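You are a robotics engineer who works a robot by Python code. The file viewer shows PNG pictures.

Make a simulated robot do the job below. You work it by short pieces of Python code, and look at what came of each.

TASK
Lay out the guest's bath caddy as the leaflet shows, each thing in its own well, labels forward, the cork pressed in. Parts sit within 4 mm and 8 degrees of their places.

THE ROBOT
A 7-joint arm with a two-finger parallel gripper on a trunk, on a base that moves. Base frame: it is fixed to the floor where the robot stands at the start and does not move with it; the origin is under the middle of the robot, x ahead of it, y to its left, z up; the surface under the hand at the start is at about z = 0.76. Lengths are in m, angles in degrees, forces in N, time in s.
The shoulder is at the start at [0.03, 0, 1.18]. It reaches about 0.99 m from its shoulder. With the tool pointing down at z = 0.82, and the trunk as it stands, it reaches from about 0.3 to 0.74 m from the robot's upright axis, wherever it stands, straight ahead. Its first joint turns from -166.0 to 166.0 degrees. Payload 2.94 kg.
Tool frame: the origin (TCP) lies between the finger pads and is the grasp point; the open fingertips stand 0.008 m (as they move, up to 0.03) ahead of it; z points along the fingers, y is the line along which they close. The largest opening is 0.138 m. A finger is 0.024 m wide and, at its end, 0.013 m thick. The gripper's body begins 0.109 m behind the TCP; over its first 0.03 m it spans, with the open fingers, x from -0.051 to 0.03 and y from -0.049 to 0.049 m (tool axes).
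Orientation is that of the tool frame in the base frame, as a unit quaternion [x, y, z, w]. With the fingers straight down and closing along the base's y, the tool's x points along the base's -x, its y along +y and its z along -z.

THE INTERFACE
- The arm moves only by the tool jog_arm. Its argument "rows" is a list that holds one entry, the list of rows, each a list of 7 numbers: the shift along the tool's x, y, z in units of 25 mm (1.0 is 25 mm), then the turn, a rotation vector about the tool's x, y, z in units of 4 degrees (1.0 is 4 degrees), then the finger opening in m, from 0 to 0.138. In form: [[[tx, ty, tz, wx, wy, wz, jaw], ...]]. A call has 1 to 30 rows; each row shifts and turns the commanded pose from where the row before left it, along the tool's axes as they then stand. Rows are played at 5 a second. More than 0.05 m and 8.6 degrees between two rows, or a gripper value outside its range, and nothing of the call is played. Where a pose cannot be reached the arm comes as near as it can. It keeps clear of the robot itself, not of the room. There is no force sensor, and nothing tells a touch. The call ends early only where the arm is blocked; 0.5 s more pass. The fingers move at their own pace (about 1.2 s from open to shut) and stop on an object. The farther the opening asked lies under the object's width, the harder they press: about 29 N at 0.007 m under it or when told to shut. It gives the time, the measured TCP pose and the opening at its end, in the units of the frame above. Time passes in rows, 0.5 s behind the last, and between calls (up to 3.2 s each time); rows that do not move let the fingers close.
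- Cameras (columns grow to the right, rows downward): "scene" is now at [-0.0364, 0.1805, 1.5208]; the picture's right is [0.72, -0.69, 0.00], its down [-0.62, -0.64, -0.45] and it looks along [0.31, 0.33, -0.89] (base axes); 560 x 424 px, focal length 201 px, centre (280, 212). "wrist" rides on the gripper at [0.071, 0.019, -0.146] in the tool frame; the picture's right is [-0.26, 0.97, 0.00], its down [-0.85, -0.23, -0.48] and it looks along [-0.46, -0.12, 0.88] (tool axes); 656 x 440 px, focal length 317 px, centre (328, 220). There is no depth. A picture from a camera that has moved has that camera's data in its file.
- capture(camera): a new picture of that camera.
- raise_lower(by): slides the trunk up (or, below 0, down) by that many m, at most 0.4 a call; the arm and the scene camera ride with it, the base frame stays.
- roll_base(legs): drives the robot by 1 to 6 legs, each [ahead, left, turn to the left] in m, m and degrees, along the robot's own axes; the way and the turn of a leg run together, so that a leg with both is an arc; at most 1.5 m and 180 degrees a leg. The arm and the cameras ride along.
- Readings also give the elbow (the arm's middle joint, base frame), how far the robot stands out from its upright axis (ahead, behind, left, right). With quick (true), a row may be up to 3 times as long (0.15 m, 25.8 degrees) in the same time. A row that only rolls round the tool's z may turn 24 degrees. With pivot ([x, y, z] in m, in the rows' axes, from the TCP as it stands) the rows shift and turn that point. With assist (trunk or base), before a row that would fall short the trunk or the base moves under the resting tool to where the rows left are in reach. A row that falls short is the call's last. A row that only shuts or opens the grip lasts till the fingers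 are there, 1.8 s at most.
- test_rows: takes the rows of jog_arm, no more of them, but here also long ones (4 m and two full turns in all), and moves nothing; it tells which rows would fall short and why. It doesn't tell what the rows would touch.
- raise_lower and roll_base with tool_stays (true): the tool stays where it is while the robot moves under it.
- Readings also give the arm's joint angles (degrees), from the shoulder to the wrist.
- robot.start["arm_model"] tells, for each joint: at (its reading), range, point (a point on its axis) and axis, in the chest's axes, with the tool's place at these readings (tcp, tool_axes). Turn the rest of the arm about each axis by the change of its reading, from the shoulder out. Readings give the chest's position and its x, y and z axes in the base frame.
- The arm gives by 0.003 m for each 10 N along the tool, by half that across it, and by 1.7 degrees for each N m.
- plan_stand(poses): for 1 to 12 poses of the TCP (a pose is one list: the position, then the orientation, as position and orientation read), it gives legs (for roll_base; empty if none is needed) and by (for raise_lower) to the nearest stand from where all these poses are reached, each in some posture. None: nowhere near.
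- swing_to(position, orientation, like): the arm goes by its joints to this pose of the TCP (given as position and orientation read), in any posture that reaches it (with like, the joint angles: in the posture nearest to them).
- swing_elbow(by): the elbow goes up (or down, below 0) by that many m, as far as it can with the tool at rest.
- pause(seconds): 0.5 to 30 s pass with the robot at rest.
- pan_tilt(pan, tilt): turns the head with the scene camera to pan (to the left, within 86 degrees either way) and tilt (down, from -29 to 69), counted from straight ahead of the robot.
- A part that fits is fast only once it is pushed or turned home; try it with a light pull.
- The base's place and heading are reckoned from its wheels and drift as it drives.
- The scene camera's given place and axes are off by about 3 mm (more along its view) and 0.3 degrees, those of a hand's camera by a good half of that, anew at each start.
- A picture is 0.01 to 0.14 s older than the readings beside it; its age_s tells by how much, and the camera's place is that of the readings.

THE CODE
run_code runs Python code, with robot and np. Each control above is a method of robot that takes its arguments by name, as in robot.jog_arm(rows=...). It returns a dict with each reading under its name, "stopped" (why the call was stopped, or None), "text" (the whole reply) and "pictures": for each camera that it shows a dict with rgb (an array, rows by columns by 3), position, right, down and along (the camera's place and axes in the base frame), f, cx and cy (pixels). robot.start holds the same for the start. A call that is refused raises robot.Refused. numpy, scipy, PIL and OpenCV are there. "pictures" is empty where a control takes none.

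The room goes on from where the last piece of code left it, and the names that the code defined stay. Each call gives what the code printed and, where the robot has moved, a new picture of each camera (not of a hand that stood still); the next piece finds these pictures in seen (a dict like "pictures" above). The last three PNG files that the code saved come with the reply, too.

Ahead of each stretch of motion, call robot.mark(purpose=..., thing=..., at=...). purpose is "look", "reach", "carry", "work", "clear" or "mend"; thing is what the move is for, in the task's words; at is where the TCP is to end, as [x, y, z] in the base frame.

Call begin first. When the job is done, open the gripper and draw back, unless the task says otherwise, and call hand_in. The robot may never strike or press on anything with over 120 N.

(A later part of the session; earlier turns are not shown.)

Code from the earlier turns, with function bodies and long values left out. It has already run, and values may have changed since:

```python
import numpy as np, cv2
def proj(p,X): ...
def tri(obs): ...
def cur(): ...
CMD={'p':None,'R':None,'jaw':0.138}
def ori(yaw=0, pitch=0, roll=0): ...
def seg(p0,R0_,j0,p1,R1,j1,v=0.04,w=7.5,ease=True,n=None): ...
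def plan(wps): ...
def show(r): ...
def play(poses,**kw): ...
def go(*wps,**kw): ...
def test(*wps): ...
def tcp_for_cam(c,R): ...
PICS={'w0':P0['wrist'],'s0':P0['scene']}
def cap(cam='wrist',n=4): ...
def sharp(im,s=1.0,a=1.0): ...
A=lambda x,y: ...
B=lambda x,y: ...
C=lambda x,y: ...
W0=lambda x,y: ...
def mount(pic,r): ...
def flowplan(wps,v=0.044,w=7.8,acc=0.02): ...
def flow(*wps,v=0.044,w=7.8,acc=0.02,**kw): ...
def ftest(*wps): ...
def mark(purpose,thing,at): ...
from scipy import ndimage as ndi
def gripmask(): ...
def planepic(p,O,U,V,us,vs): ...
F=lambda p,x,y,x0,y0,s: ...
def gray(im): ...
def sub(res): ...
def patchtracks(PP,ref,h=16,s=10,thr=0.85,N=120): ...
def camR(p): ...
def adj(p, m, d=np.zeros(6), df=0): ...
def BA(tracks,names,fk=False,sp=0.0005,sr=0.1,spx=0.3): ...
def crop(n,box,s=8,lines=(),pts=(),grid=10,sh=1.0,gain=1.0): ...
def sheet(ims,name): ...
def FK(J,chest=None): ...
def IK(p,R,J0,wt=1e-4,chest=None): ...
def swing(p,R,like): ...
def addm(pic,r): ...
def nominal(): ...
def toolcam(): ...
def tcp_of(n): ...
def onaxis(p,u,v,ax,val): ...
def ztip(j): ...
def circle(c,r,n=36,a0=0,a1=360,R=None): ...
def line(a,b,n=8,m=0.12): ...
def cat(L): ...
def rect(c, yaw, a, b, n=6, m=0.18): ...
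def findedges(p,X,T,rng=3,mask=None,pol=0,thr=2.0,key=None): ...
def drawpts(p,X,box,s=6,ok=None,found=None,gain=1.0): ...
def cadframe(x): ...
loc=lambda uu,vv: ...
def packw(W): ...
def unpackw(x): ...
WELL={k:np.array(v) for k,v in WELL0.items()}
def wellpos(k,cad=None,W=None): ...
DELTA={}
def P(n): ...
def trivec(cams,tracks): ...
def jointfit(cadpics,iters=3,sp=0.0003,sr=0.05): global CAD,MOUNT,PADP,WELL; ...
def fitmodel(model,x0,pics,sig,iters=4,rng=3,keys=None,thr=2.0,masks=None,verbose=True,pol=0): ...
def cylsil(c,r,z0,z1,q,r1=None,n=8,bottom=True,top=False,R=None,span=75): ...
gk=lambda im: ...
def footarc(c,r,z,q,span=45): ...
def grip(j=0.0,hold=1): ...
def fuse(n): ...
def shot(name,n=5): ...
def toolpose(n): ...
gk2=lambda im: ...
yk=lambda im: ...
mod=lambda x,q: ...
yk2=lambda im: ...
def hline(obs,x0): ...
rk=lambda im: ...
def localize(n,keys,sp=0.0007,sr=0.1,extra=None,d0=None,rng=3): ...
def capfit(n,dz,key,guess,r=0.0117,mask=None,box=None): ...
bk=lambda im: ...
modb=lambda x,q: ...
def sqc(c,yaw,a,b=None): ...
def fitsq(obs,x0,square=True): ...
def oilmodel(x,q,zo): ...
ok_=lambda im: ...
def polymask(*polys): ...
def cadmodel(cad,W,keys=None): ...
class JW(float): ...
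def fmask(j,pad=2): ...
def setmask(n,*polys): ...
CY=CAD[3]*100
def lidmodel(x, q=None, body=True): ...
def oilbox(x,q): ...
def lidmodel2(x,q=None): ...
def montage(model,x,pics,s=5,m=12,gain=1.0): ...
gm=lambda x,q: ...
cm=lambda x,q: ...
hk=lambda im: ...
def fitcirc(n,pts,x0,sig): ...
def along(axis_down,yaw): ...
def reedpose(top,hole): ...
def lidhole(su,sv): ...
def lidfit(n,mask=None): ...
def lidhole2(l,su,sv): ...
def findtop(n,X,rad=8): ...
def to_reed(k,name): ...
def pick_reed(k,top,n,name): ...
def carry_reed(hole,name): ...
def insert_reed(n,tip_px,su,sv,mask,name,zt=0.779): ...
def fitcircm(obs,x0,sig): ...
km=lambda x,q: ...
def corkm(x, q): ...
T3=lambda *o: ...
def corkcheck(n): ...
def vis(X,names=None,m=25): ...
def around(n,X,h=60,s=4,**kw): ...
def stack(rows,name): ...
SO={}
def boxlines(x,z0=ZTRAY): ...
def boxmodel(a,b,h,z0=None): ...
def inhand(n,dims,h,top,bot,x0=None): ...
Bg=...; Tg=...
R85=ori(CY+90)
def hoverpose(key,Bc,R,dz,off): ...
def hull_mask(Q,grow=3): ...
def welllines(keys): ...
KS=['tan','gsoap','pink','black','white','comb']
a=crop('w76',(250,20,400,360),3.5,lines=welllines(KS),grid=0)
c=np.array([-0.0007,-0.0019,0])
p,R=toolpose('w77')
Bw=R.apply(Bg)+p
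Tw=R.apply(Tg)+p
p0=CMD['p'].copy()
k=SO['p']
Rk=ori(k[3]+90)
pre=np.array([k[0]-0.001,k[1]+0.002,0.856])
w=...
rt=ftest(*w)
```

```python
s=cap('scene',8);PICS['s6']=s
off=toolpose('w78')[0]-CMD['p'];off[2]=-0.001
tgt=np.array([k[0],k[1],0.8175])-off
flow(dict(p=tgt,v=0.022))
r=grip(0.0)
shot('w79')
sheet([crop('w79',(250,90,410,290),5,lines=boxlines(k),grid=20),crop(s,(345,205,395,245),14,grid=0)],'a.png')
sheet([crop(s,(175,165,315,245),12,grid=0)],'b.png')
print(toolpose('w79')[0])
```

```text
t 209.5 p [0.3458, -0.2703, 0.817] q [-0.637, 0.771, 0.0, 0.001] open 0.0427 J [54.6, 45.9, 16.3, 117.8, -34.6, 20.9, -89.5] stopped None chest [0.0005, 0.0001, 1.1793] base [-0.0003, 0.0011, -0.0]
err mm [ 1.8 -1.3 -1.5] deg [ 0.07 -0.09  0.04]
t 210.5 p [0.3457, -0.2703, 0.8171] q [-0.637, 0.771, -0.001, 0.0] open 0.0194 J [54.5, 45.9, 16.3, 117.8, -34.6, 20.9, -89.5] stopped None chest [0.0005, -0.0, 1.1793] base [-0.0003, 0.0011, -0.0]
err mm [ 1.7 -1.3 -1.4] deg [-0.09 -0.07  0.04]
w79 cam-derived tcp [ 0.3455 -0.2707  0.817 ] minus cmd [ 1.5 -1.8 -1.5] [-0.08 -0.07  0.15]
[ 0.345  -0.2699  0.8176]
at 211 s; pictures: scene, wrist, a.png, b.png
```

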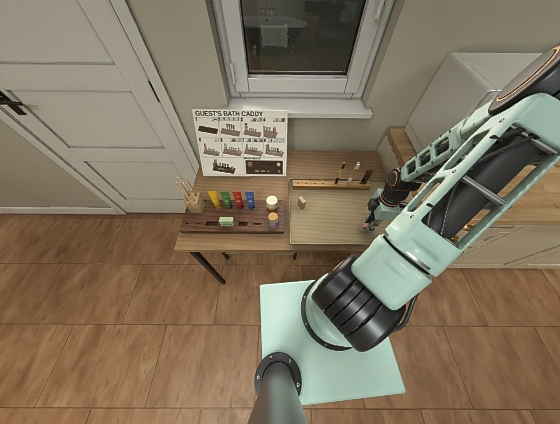

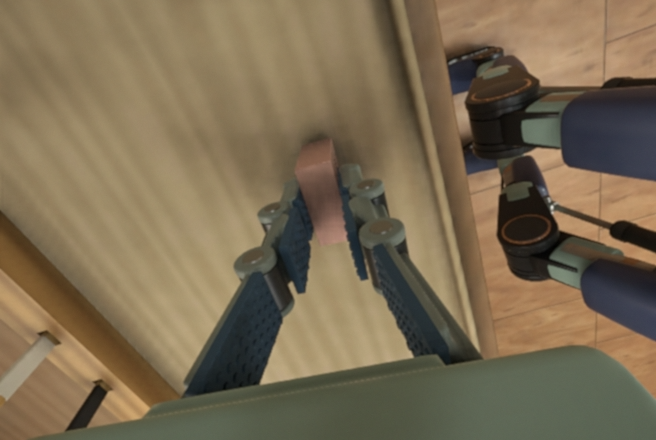

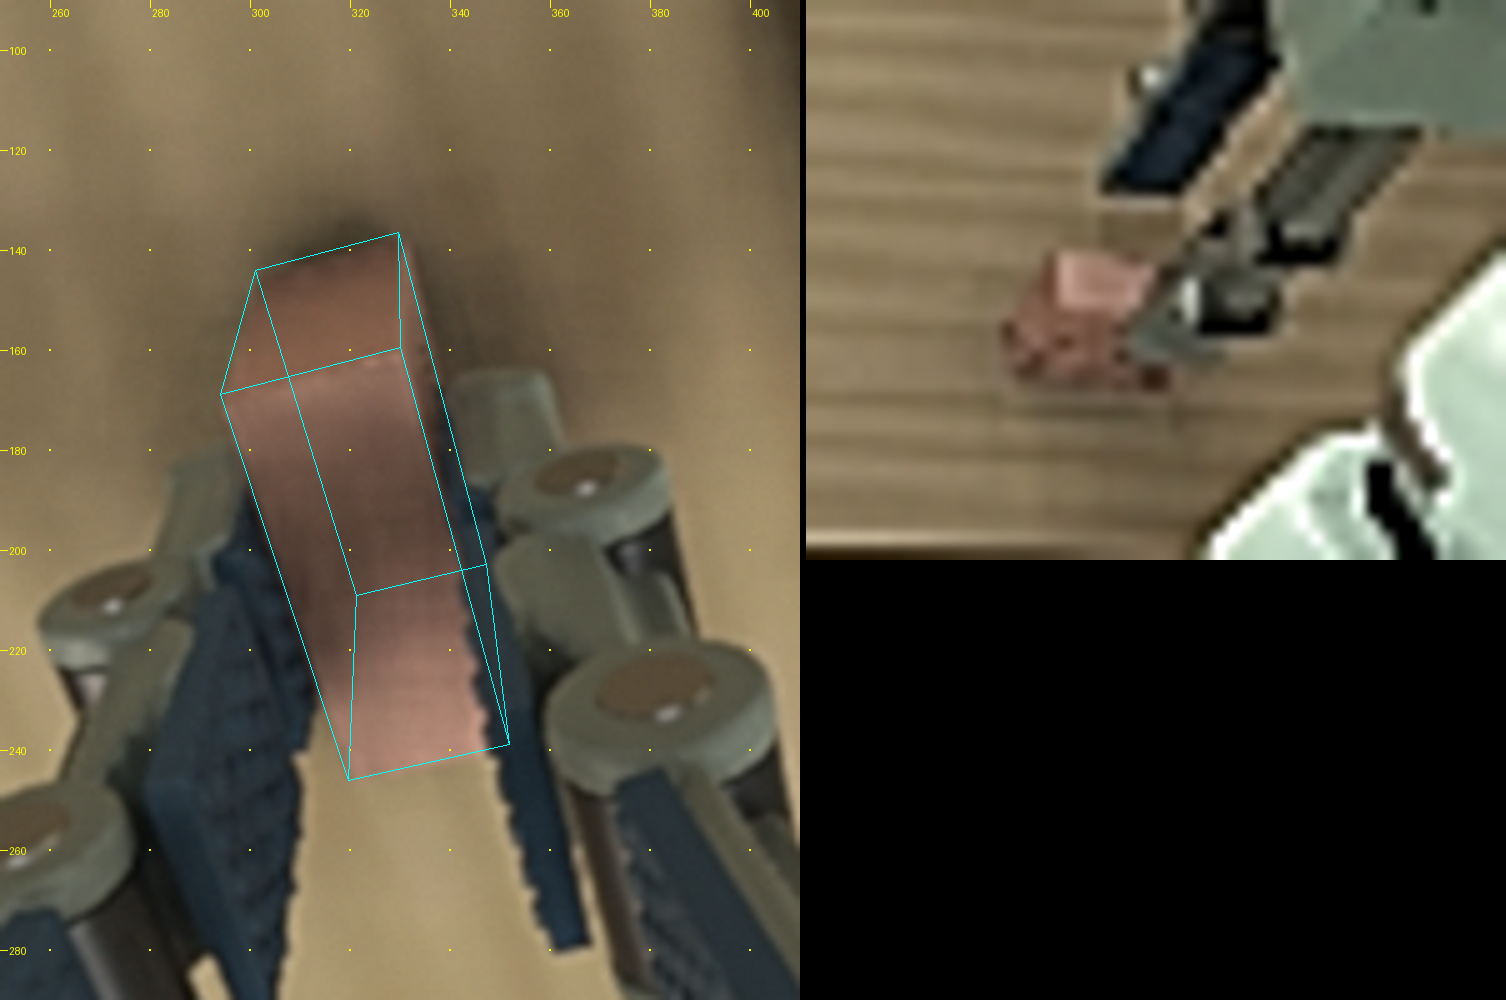

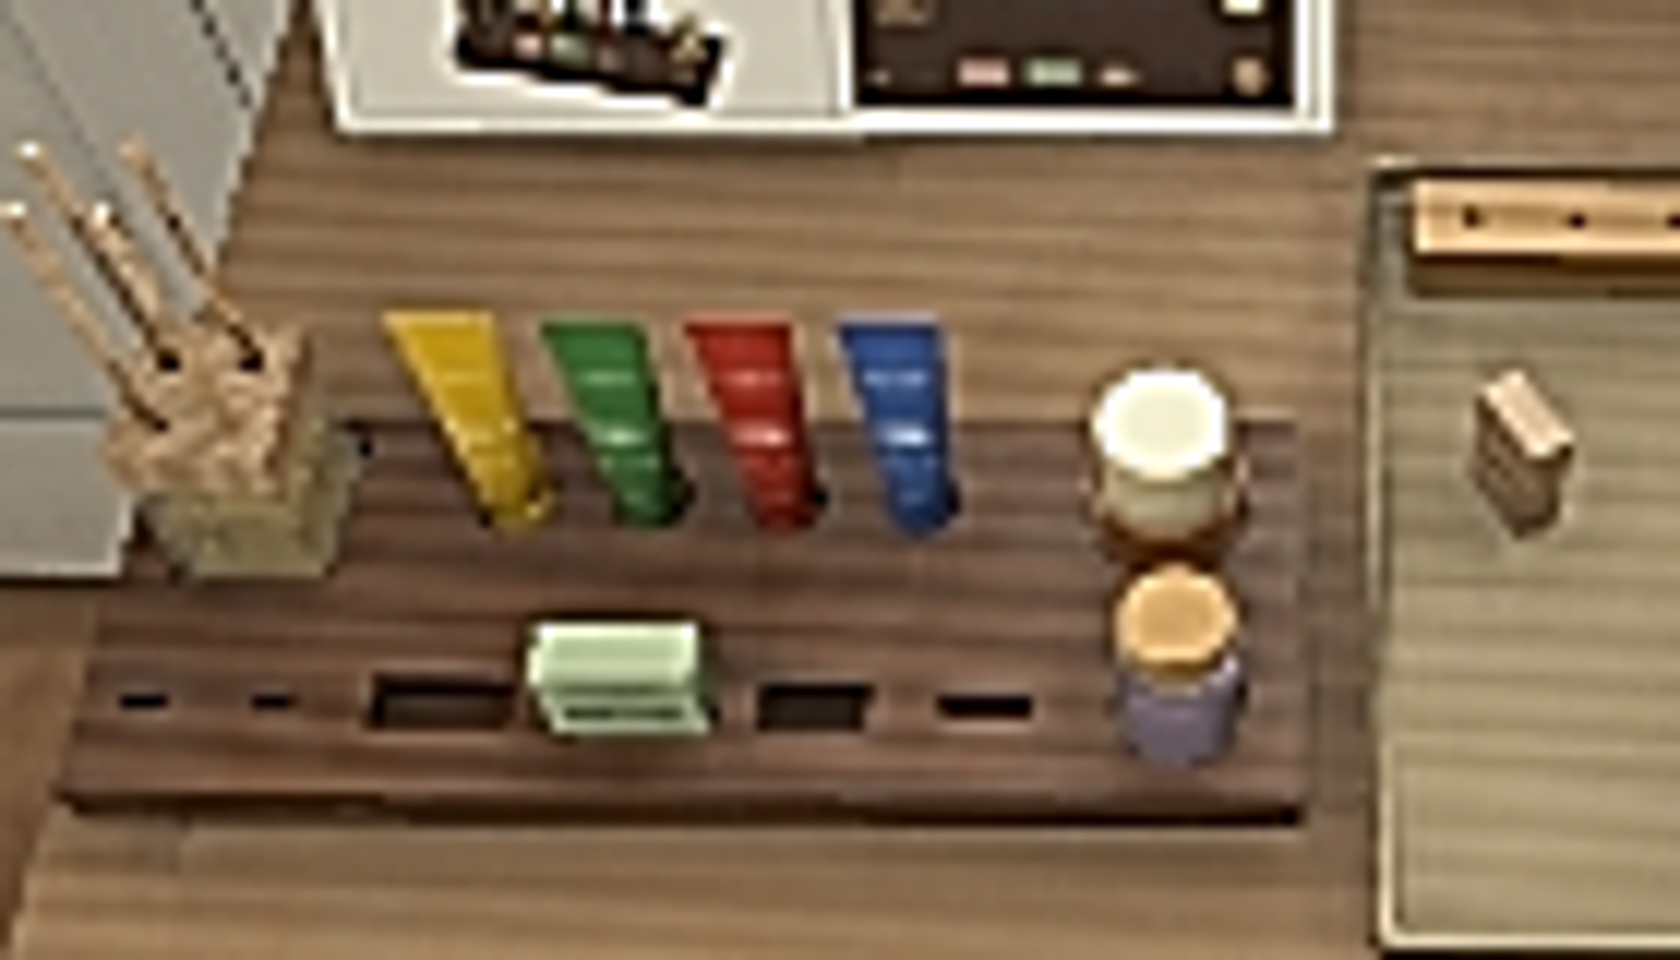

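```python
xp,Tp,Bp=inhand('w79',(0.0466,0.0187),0.0465,[(294.3,169.3),(330,160.3),(319.7,246)],[(301,144.5),(329.5,137)],[0,0,0.0035,0,0,0])
OFF=np.array([0.0021,-0.0019,-0.0008])
hv=hoverpose('pink',Bp.mean(0),R85,0.008,OFF);print(hv)
mark('carry','pink soap',hv-[0,0,0.0217])
p0=CMD['p'].copy()
w=[dict(p=p0+[0.001,0,0.045],r=0.03,v=0.03),dict(p=[0.37,-0.10,0.92],r=0.1),dict(p=[0.408,0.25,0.92],R=R85,r=0.06),dict(p=hv+[0,0,0.055],r=0.025),dict(p=hv,v=0.02)]
ps=flowplan(w)
for q in ps: print(np.round(q[0],3))
rt=ftest(*w)
if 'every row is in reach' in rt['text']:
    play(ps);shot('w80')
    localize('w80',['tan','pink','black','white'],sp=0.002,sr=0.15,extra=hull_mask(np.vstack([Tp,Bp]))|polymask([(250,20),(345,20),(345,112),(250,130)]),rng=4,d0=DELTA['w77'])
    p,R=toolpose('w80');Bw=R.apply(Bp)+p;Tw=R.apply(Tp)+p
    print('bottom centre - well',np.round((Bw.mean(0)-wellpos('pink'))*1e3,2),'rot err',(R*R85.inv()).as_rotvec(degrees=True))
    LL=welllines(KS)+[(Bw[[0,1,2,3,0]],(255,0,255)),(Tw[[0,1,2,3,0]],(255,0,255))]
    sheet([crop('w80',(250,0,400,360),3.2,lines=LL,grid=0),crop('w80',(270,90,360,200),8,lines=LL,grid=10),crop('w80',(270,90,360,200),8,grid=10)],'a.png')
```

```text
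top [ 0.04 -0.61  3.77] rot [ 0.01  0.14 -0.01] bottom [ 0.15 -0.62 50.27] res [-0.3  0.3  0.5 -0.3  0.  -0.  -0.2  0.2  0.3 -0.2]
[0.4191 0.3765 0.8457]
[ 0.344 -0.269  0.831]
[ 0.346 -0.264  0.858]
[ 0.35  -0.232  0.876]
[ 0.356 -0.192  0.889]
[ 0.362 -0.151  0.902]
[ 0.368 -0.109  0.911]
[ 0.373 -0.066  0.917]
[ 0.378 -0.023  0.92 ]
[0.383 0.02  0.92 ]
[0.388 0.063 0.92 ]
[0.392 0.106 0.92 ]
[0.397 0.149 0.92 ]
[0.402 0.192 0.92 ]
[0.406 0.235 0.919]
[0.41  0.277 0.915]
[0.414 0.32  0.909]
[0.417 0.354 0.904]
[0.419 0.373 0.892]
[0.419 0.376 0.873]
[0.419 0.376 0.854]
[0.419 0.376 0.846]
21 rows: every row is in reach
t 215.1 p [0.4202, 0.3752, 0.8442] q [-0.674, 0.739, 0.001, -0.001] open 0.0194 J [-28.3, 54.1, 22.3, 91.2, -28.1, 40.4, -20.7] stopped None chest [0.0004, -0.0, 1.1793] base [-0.0003, 0.0011, -0.0]
err mm [ 1.1 -1.3 -1.5] deg [ 0.01  0.16 -0.02]
w80 cam-derived tcp [0.4189 0.3747 0.8442] minus cmd [-0.2 -1.8 -1.5] [-0.02  0.25 -0.07]
w80 delta [ 0.4  -1.   -0.14] [-0.02 -0.01 -0.01] n 8 med px 0.11
bottom centre - well [-1.58 -0.11  7.74] rot err [-0.0302  0.2047 -0.0566]
at 215 s; pictures: scene, wrist, a.png
```

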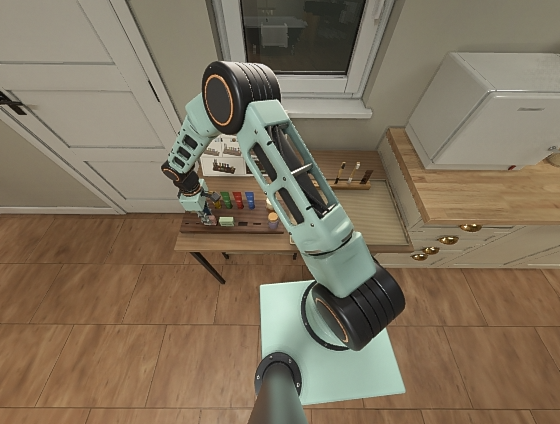

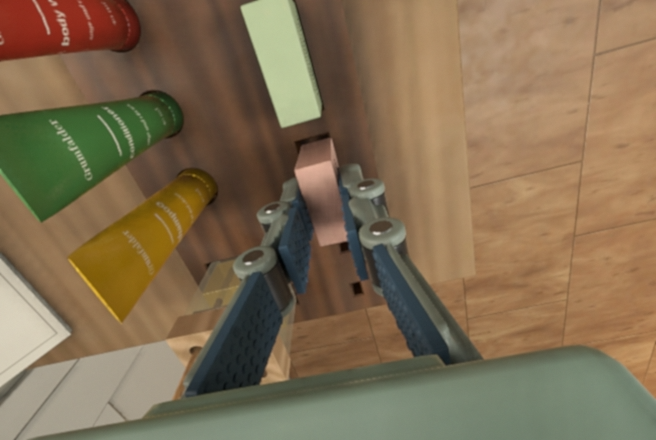

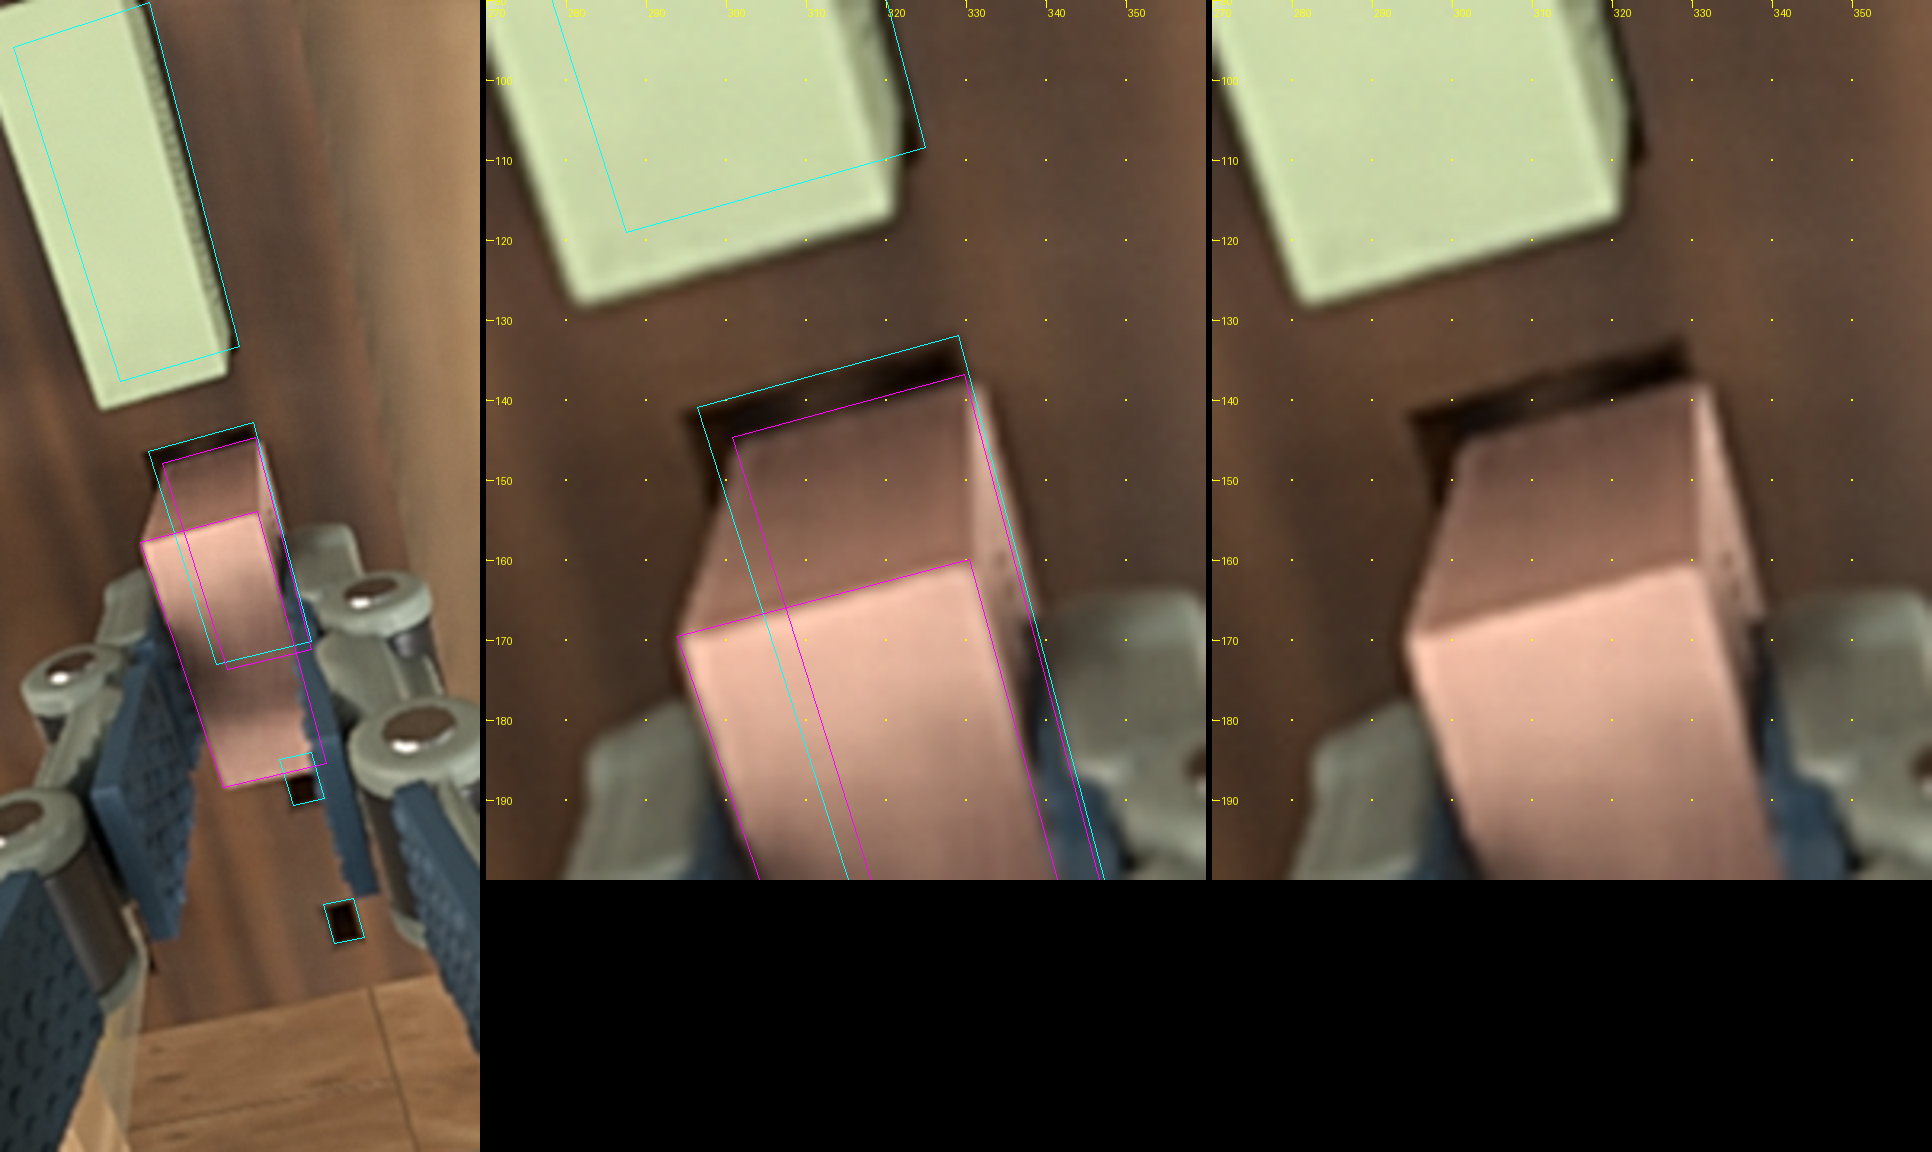

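```python
p0=CMD['p'].copy();c=np.array([0.0023,-0.0003,0])
flow(dict(p=p0+c+[0,0,-0.002],r=0.001,v=0.004),dict(p=p0+c+[0,0,-0.0212],v=0.007))
shot('w81')
sheet([crop('w81',(250,0,400,360),3.2,grid=0),crop('w81',(270,90,360,200),8,grid=10)],'a.png')
```

```text
t 216.3 p [0.4227, 0.376, 0.8241] q [-0.674, 0.739, 0.001, -0.001] open 0.0194 J [-28.8, 56.6, 21.3, 90.2, -28.8, 38.8, -20.6] stopped None chest [0.0005, 0.0001, 1.1793] base [-0.0003, 0.0011, -0.0]
err mm [ 1.3 -0.2 -0.4] deg [ 0.01  0.16 -0.02]
w81 cam-derived tcp [0.4204 0.3751 0.8248] minus cmd [-1.1 -1.1  0.3] [ 0.02  0.24 -0.07]
at 216 s; pictures: scene, wrist, a.png
```

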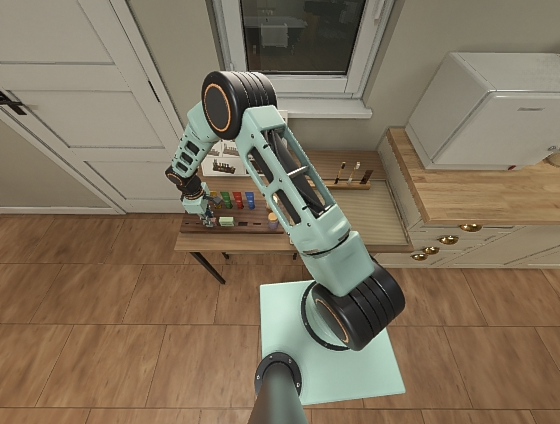

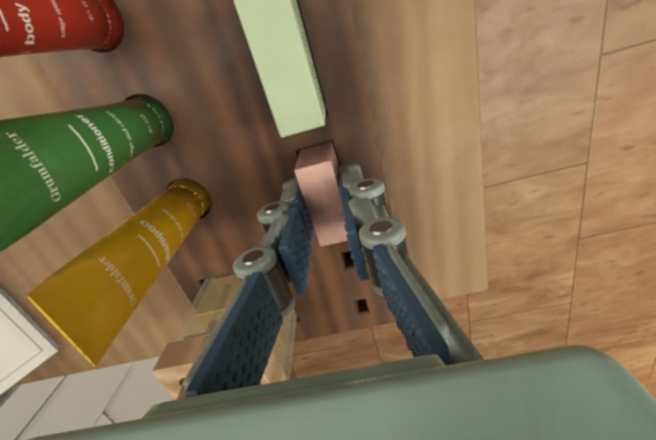

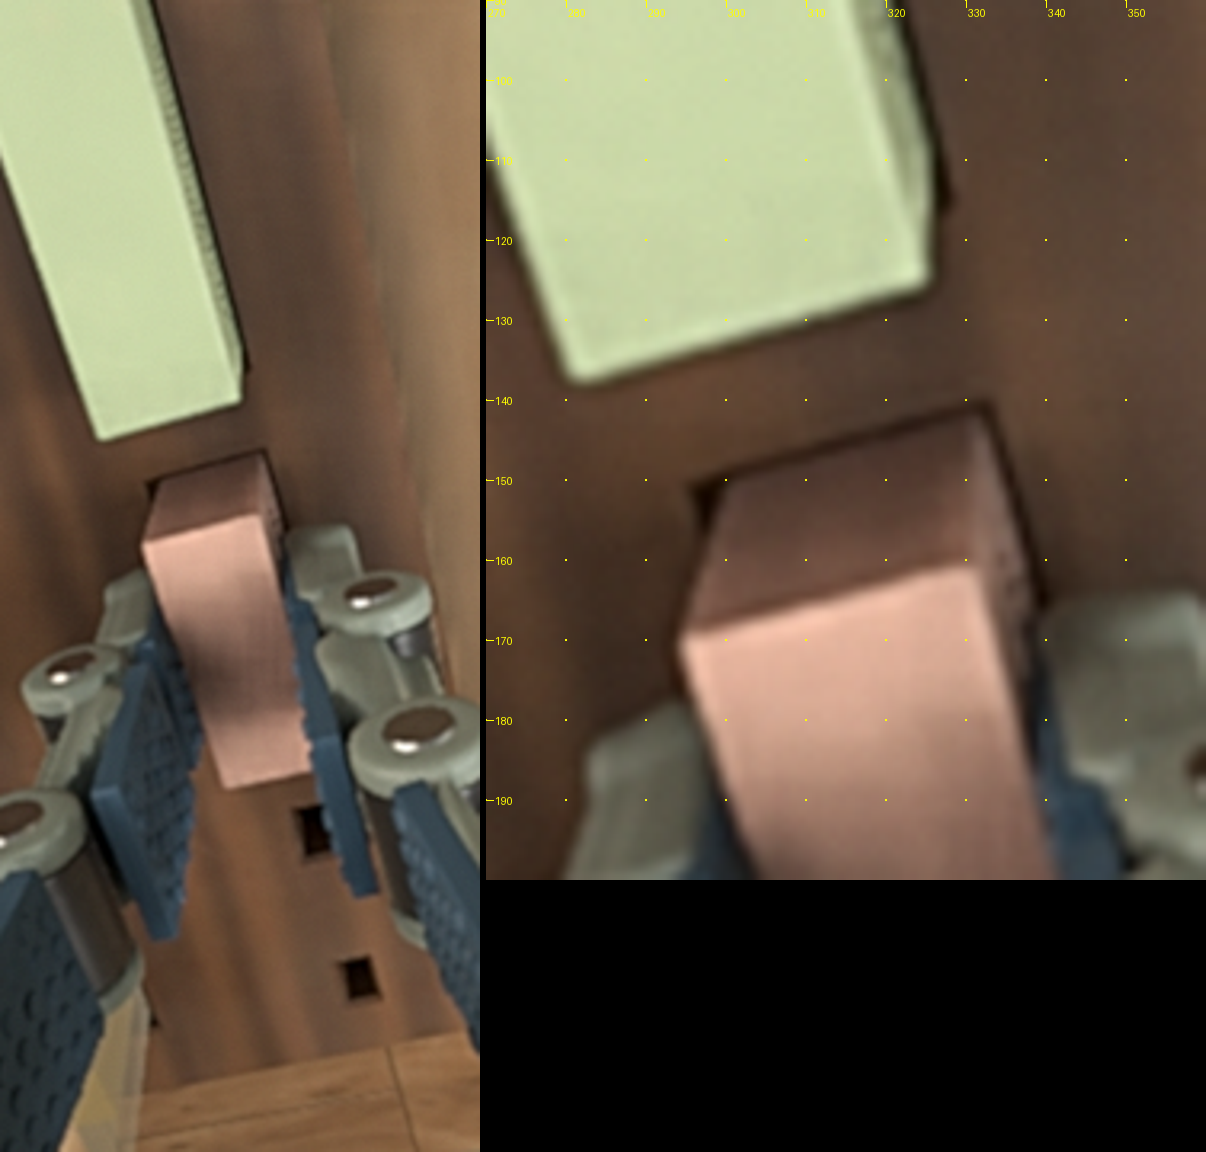

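```python
p0=CMD['p'].copy()
mark('clear','pink soap',p0+[0,0,0.06])
grip(0.041)
t=SO['t'];Rt=ori(t[3]+90)
pre=np.array([t[0]-0.0012,t[1]+0.002,0.865])
w=[dict(p=p0+[0,0,0.05],r=0.015,v=0.03),dict(p=[0.412,0.28,0.905],r=0.05),dict(p=[0.425,0.12,0.908],R=ori(55),r=0.06),dict(p=pre+[-0.012,0.025,0.03],R=Rt,r=0.03),dict(p=pre)]
rt=ftest(*w)
if 'every row is in reach' in rt['text']:
    mark('reach','tan soap',[t[0],t[1],0.823])
    flow(*w);shot('w82')
    sheet([crop('w82',(200,60,460,320),4,lines=boxlines(t),grid=20)],'a.png')
```

```text
t 217.1 p [0.4228, 0.376, 0.8241] q [-0.674, 0.739, 0.001, -0.001] open 0.0408 J [-28.8, 56.6, 21.3, 90.2, -28.8, 38.8, -20.6] stopped None chest [0.0005, -0.0, 1.1793] base [-0.0003, 0.0011, -0.0]
err mm [ 1.4 -0.2 -0.4] deg [ 0.01  0.16 -0.02]
15 rows: every row is in reach
t 220.5 p [0.4899, -0.0156, 0.8644] q [-0.23, 0.973, 0.002, -0.002] open 0.0408 J [10.7, 42.1, 10.7, 109.9, -14.2, 29.6, -16.9] stopped None chest [0.0001, -0.0001, 1.1813] base [-0.0003, 0.0011, -0.0]
err mm [ 1.3 -0.7 -0.6] deg [0.17 0.28 0.07]
w82 cam-derived tcp [ 0.4885 -0.0161  0.8644] minus cmd [-0.1 -1.2 -0.6] [0.24 0.23 0.13]
at 221 s; pictures: scene, wrist, a.png
```

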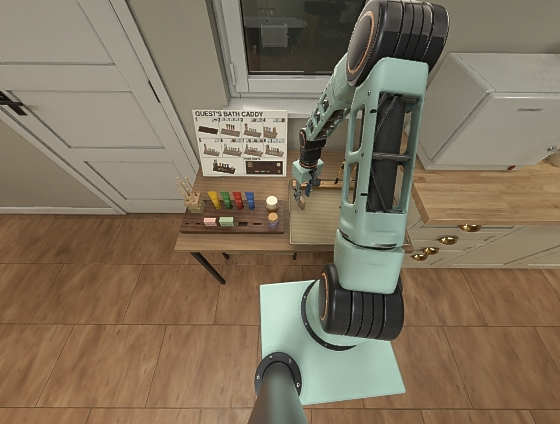

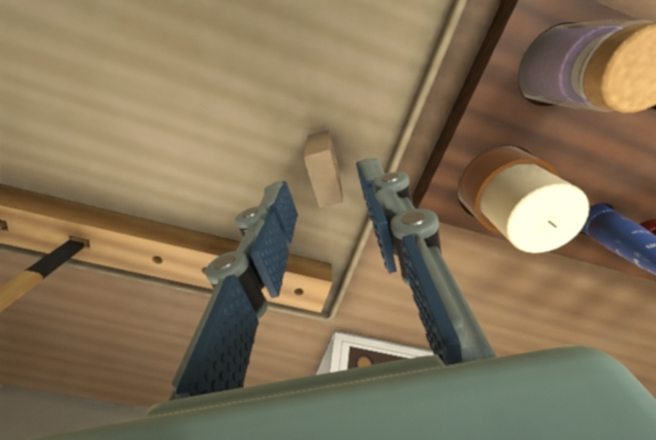

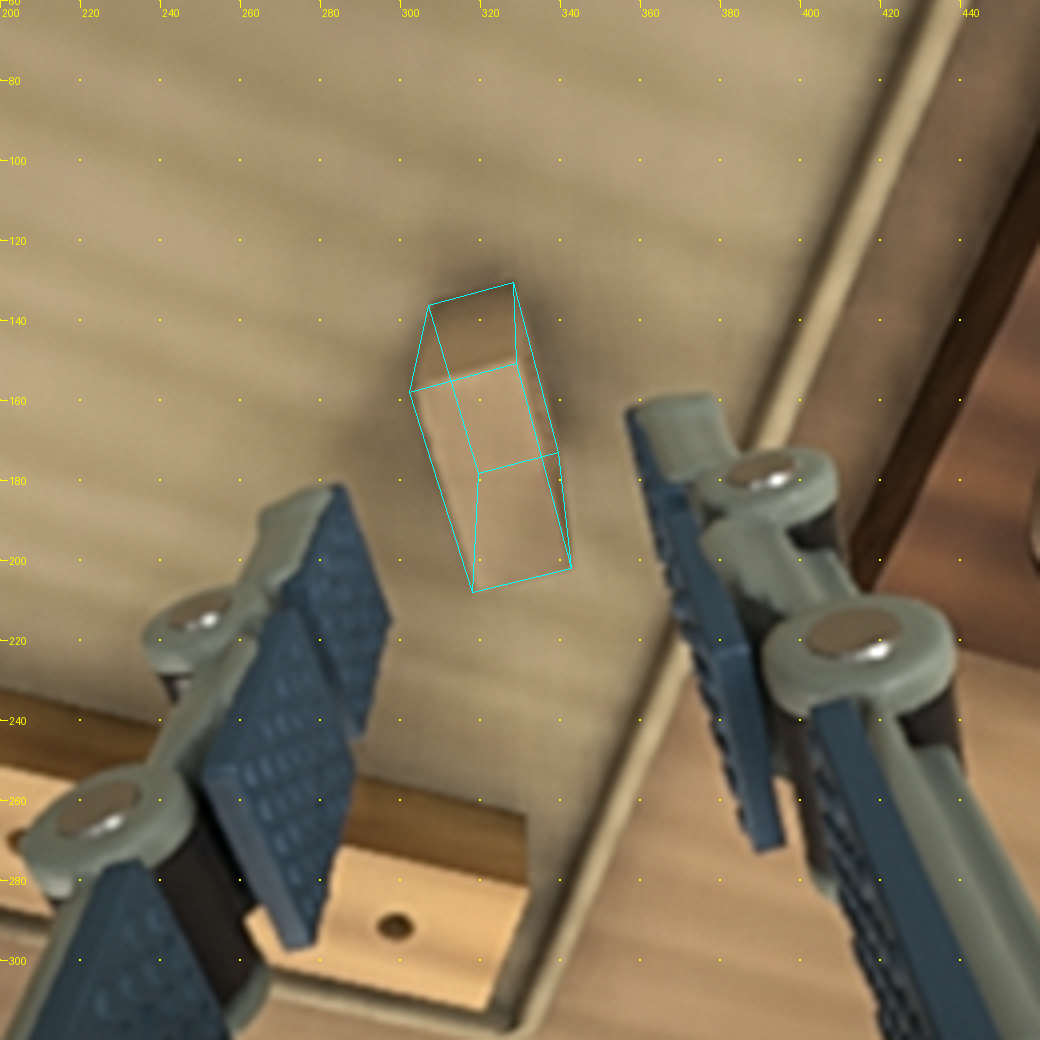

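```python
off=toolpose('w82')[0]-CMD['p']
tgt=np.array([t[0]-0.0005,t[1],0.8235])-off
flow(dict(p=tgt,v=0.022))
r=grip(0.0)
shot('w83')
sheet([crop('w83',(260,110,390,270),7,lines=boxlines(t),grid=10),crop('w83',(260,110,390,270),7,grid=10)],'a.png')
print(toolpose('w83')[0])
```

```text
t 221.5 p [0.4897, -0.016, 0.8227] q [-0.23, 0.973, 0.002, -0.001] open 0.0408 J [9.4, 47.5, 8.9, 108.6, -15.2, 25.2, -16.1] stopped None chest [0.0001, -0.0001, 1.1813] base [-0.0003, 0.0011, -0.0]
err mm [ 0.8  0.3 -1.2] deg [0.2  0.16 0.07]
t 222.3 p [0.4896, -0.0159, 0.8229] q [-0.23, 0.973, 0.002, -0.001] open 0.0169 J [9.4, 47.5, 8.9, 108.7, -15.2, 25.2, -16.1] stopped None chest [0.0001, -0.0001, 1.1813] base [-0.0003, 0.0011, -0.0]
err mm [ 0.7  0.4 -1. ] deg [0.2  0.16 0.07]
w83 cam-derived tcp [ 0.4902 -0.0162  0.8254] minus cmd [1.2 0.1 1.5] [0.2  0.3  0.09]
[ 0.4895 -0.0162  0.824 ]
at 222 s; pictures: scene, wrist, a.png
```

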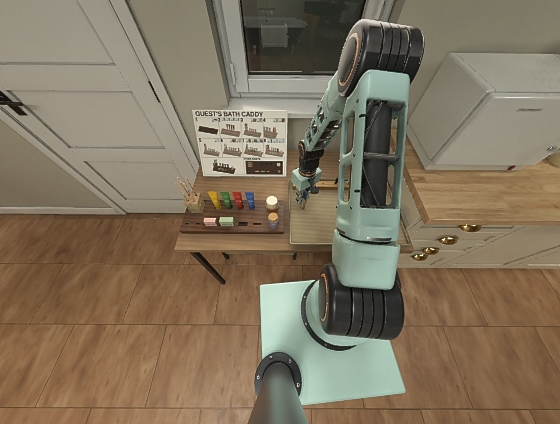

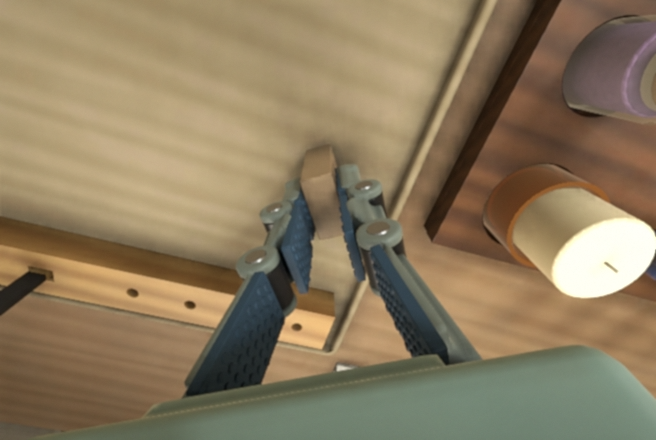

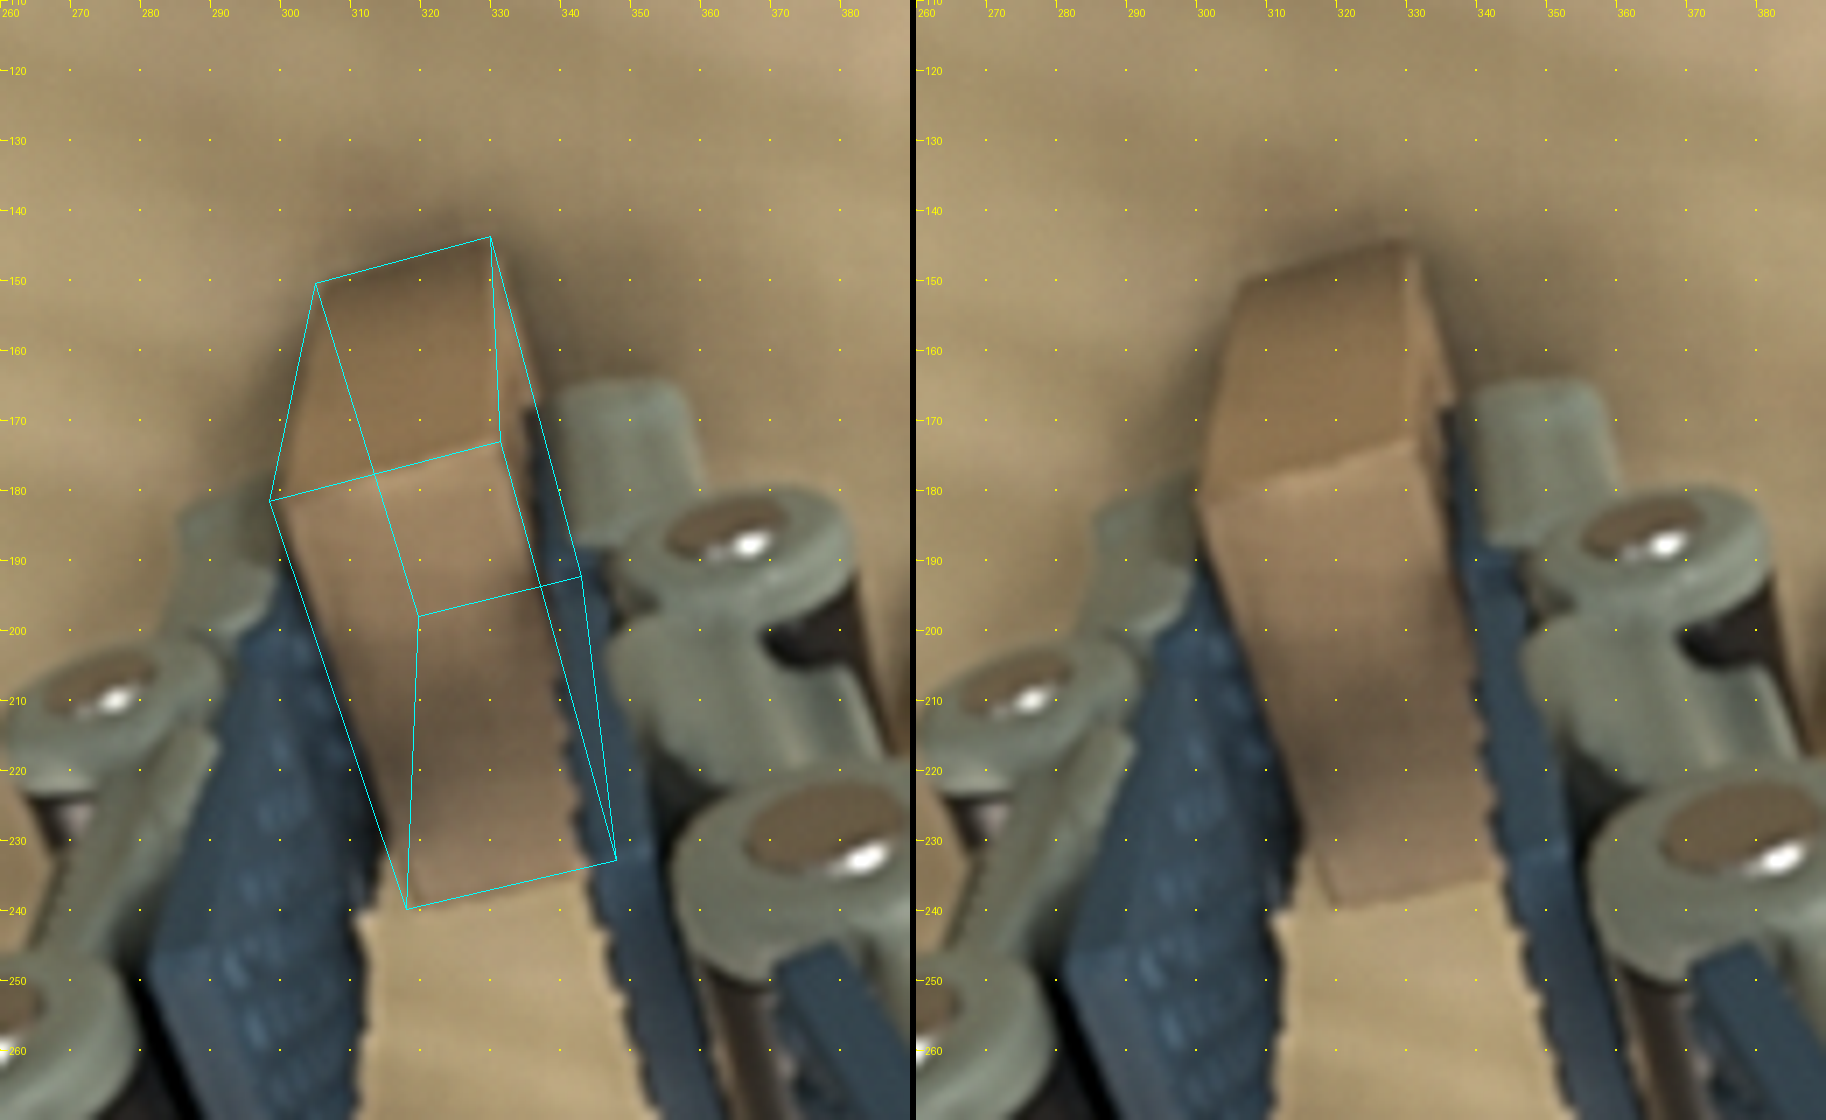

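```python
xt,Tt,Bt=inhand('w83',(0.0351,0.0162),0.0555,[(300,181.5),(331.3,173),(319.3,239.8)],[(306.5,150.5),(330.5,144)],[0,0,0.001,0,0,0])
OFF=np.array([0.0018,-0.002,-0.0008])
hv=hoverpose('tan',Bt.mean(0),R85,0.008,OFF);print(hv)
mark('carry','tan soap',hv-[0,0,0.0217])
p0=CMD['p'].copy()
w=[dict(p=p0+[-0.001,0,0.05],r=0.025,v=0.03),dict(p=[0.462,0.045,0.928],R=ori(45),r=0.04),dict(p=[0.418,0.17,0.928],R=ori(78),r=0.04),dict(p=hv+[0,0,0.045],R=R85,r=0.025),dict(p=hv,v=0.02)]
ps=flowplan(w)
for q in ps: print(np.round(q[0],3))
rt=ftest(*w)
if 'every row is in reach' in rt['text']:
    play(ps);shot('w84')
    localize('w84',['tan','comb','black','white'],sp=0.002,sr=0.15,extra=hull_mask(np.vstack([Tt,Bt])),rng=4,d0=DELTA['w77'])
    p,R=toolpose('w84');Bw=R.apply(Bt)+p;Tw=R.apply(Tt)+p
    print('bottom centre - well',np.round((Bw.mean(0)-wellpos('tan'))*1e3,2),'rot err',(R*R85.inv()).as_rotvec(degrees=True))
    LL=welllines(KS)+[(Bw[[0,1,2,3,0]],(255,0,255)),(Tw[[0,1,2,3,0]],(255,0,255))]
    sheet([crop('w84',(250,0,400,380),3.2,lines=LL,grid=0),crop('w84',(270,40,360,190),8,lines=LL,grid=10),crop('w84',(270,40,360,190),8,grid=10)],'a.png')
```

```text
top [ 0.07 -0.37  0.88] rot [ 0.03 -0.19 -0.05] bottom [-0.11 -0.41 56.38] res [-0.1 -0.2  0.2  0.2  0.1 -0.  -0.  -0.   0.1 -0. ]
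[0.408  0.2463 0.8518]
[ 0.489 -0.016  0.835]
[ 0.488 -0.015  0.862]
[ 0.483 -0.004  0.885]
[0.473 0.02  0.906]
[0.462 0.047 0.921]
[0.453 0.072 0.927]
[0.443 0.1   0.928]
[0.433 0.127 0.928]
[0.424 0.155 0.927]
[0.416 0.187 0.92 ]
[0.411 0.22  0.908]
[0.409 0.24  0.894]
[0.408 0.246 0.877]
[0.408 0.246 0.86 ]
[0.408 0.246 0.852]
15 rows: every row is in reach
t 225.8 p [0.41, 0.2455, 0.8509] q [-0.674, 0.739, 0.004, 0.0] open 0.0169 J [-14.8, 44.6, 21.8, 111.7, -31.1, 29.5, -26.2] stopped None chest [-0.0003, -0.0005, 1.1797] base [-0.0003, 0.0011, -0.0]
err mm [ 2.  -0.8 -0.9] deg [ 0.34  0.31 -0.02]
w84 cam-derived tcp [0.4084 0.2434 0.851 ] minus cmd [ 0.4 -2.9 -0.8] [ 0.2   0.21 -0.12]
w84 delta [ 0.36 -1.93  2.32] [-0.01 -0.01 -0.01] n 25 med px 0.27
bottom centre - well [-0.9  -0.82 10.62] rot err [ 0.2426  0.2355 -0.0907]
at 226 s; pictures: scene, wrist, a.png
```

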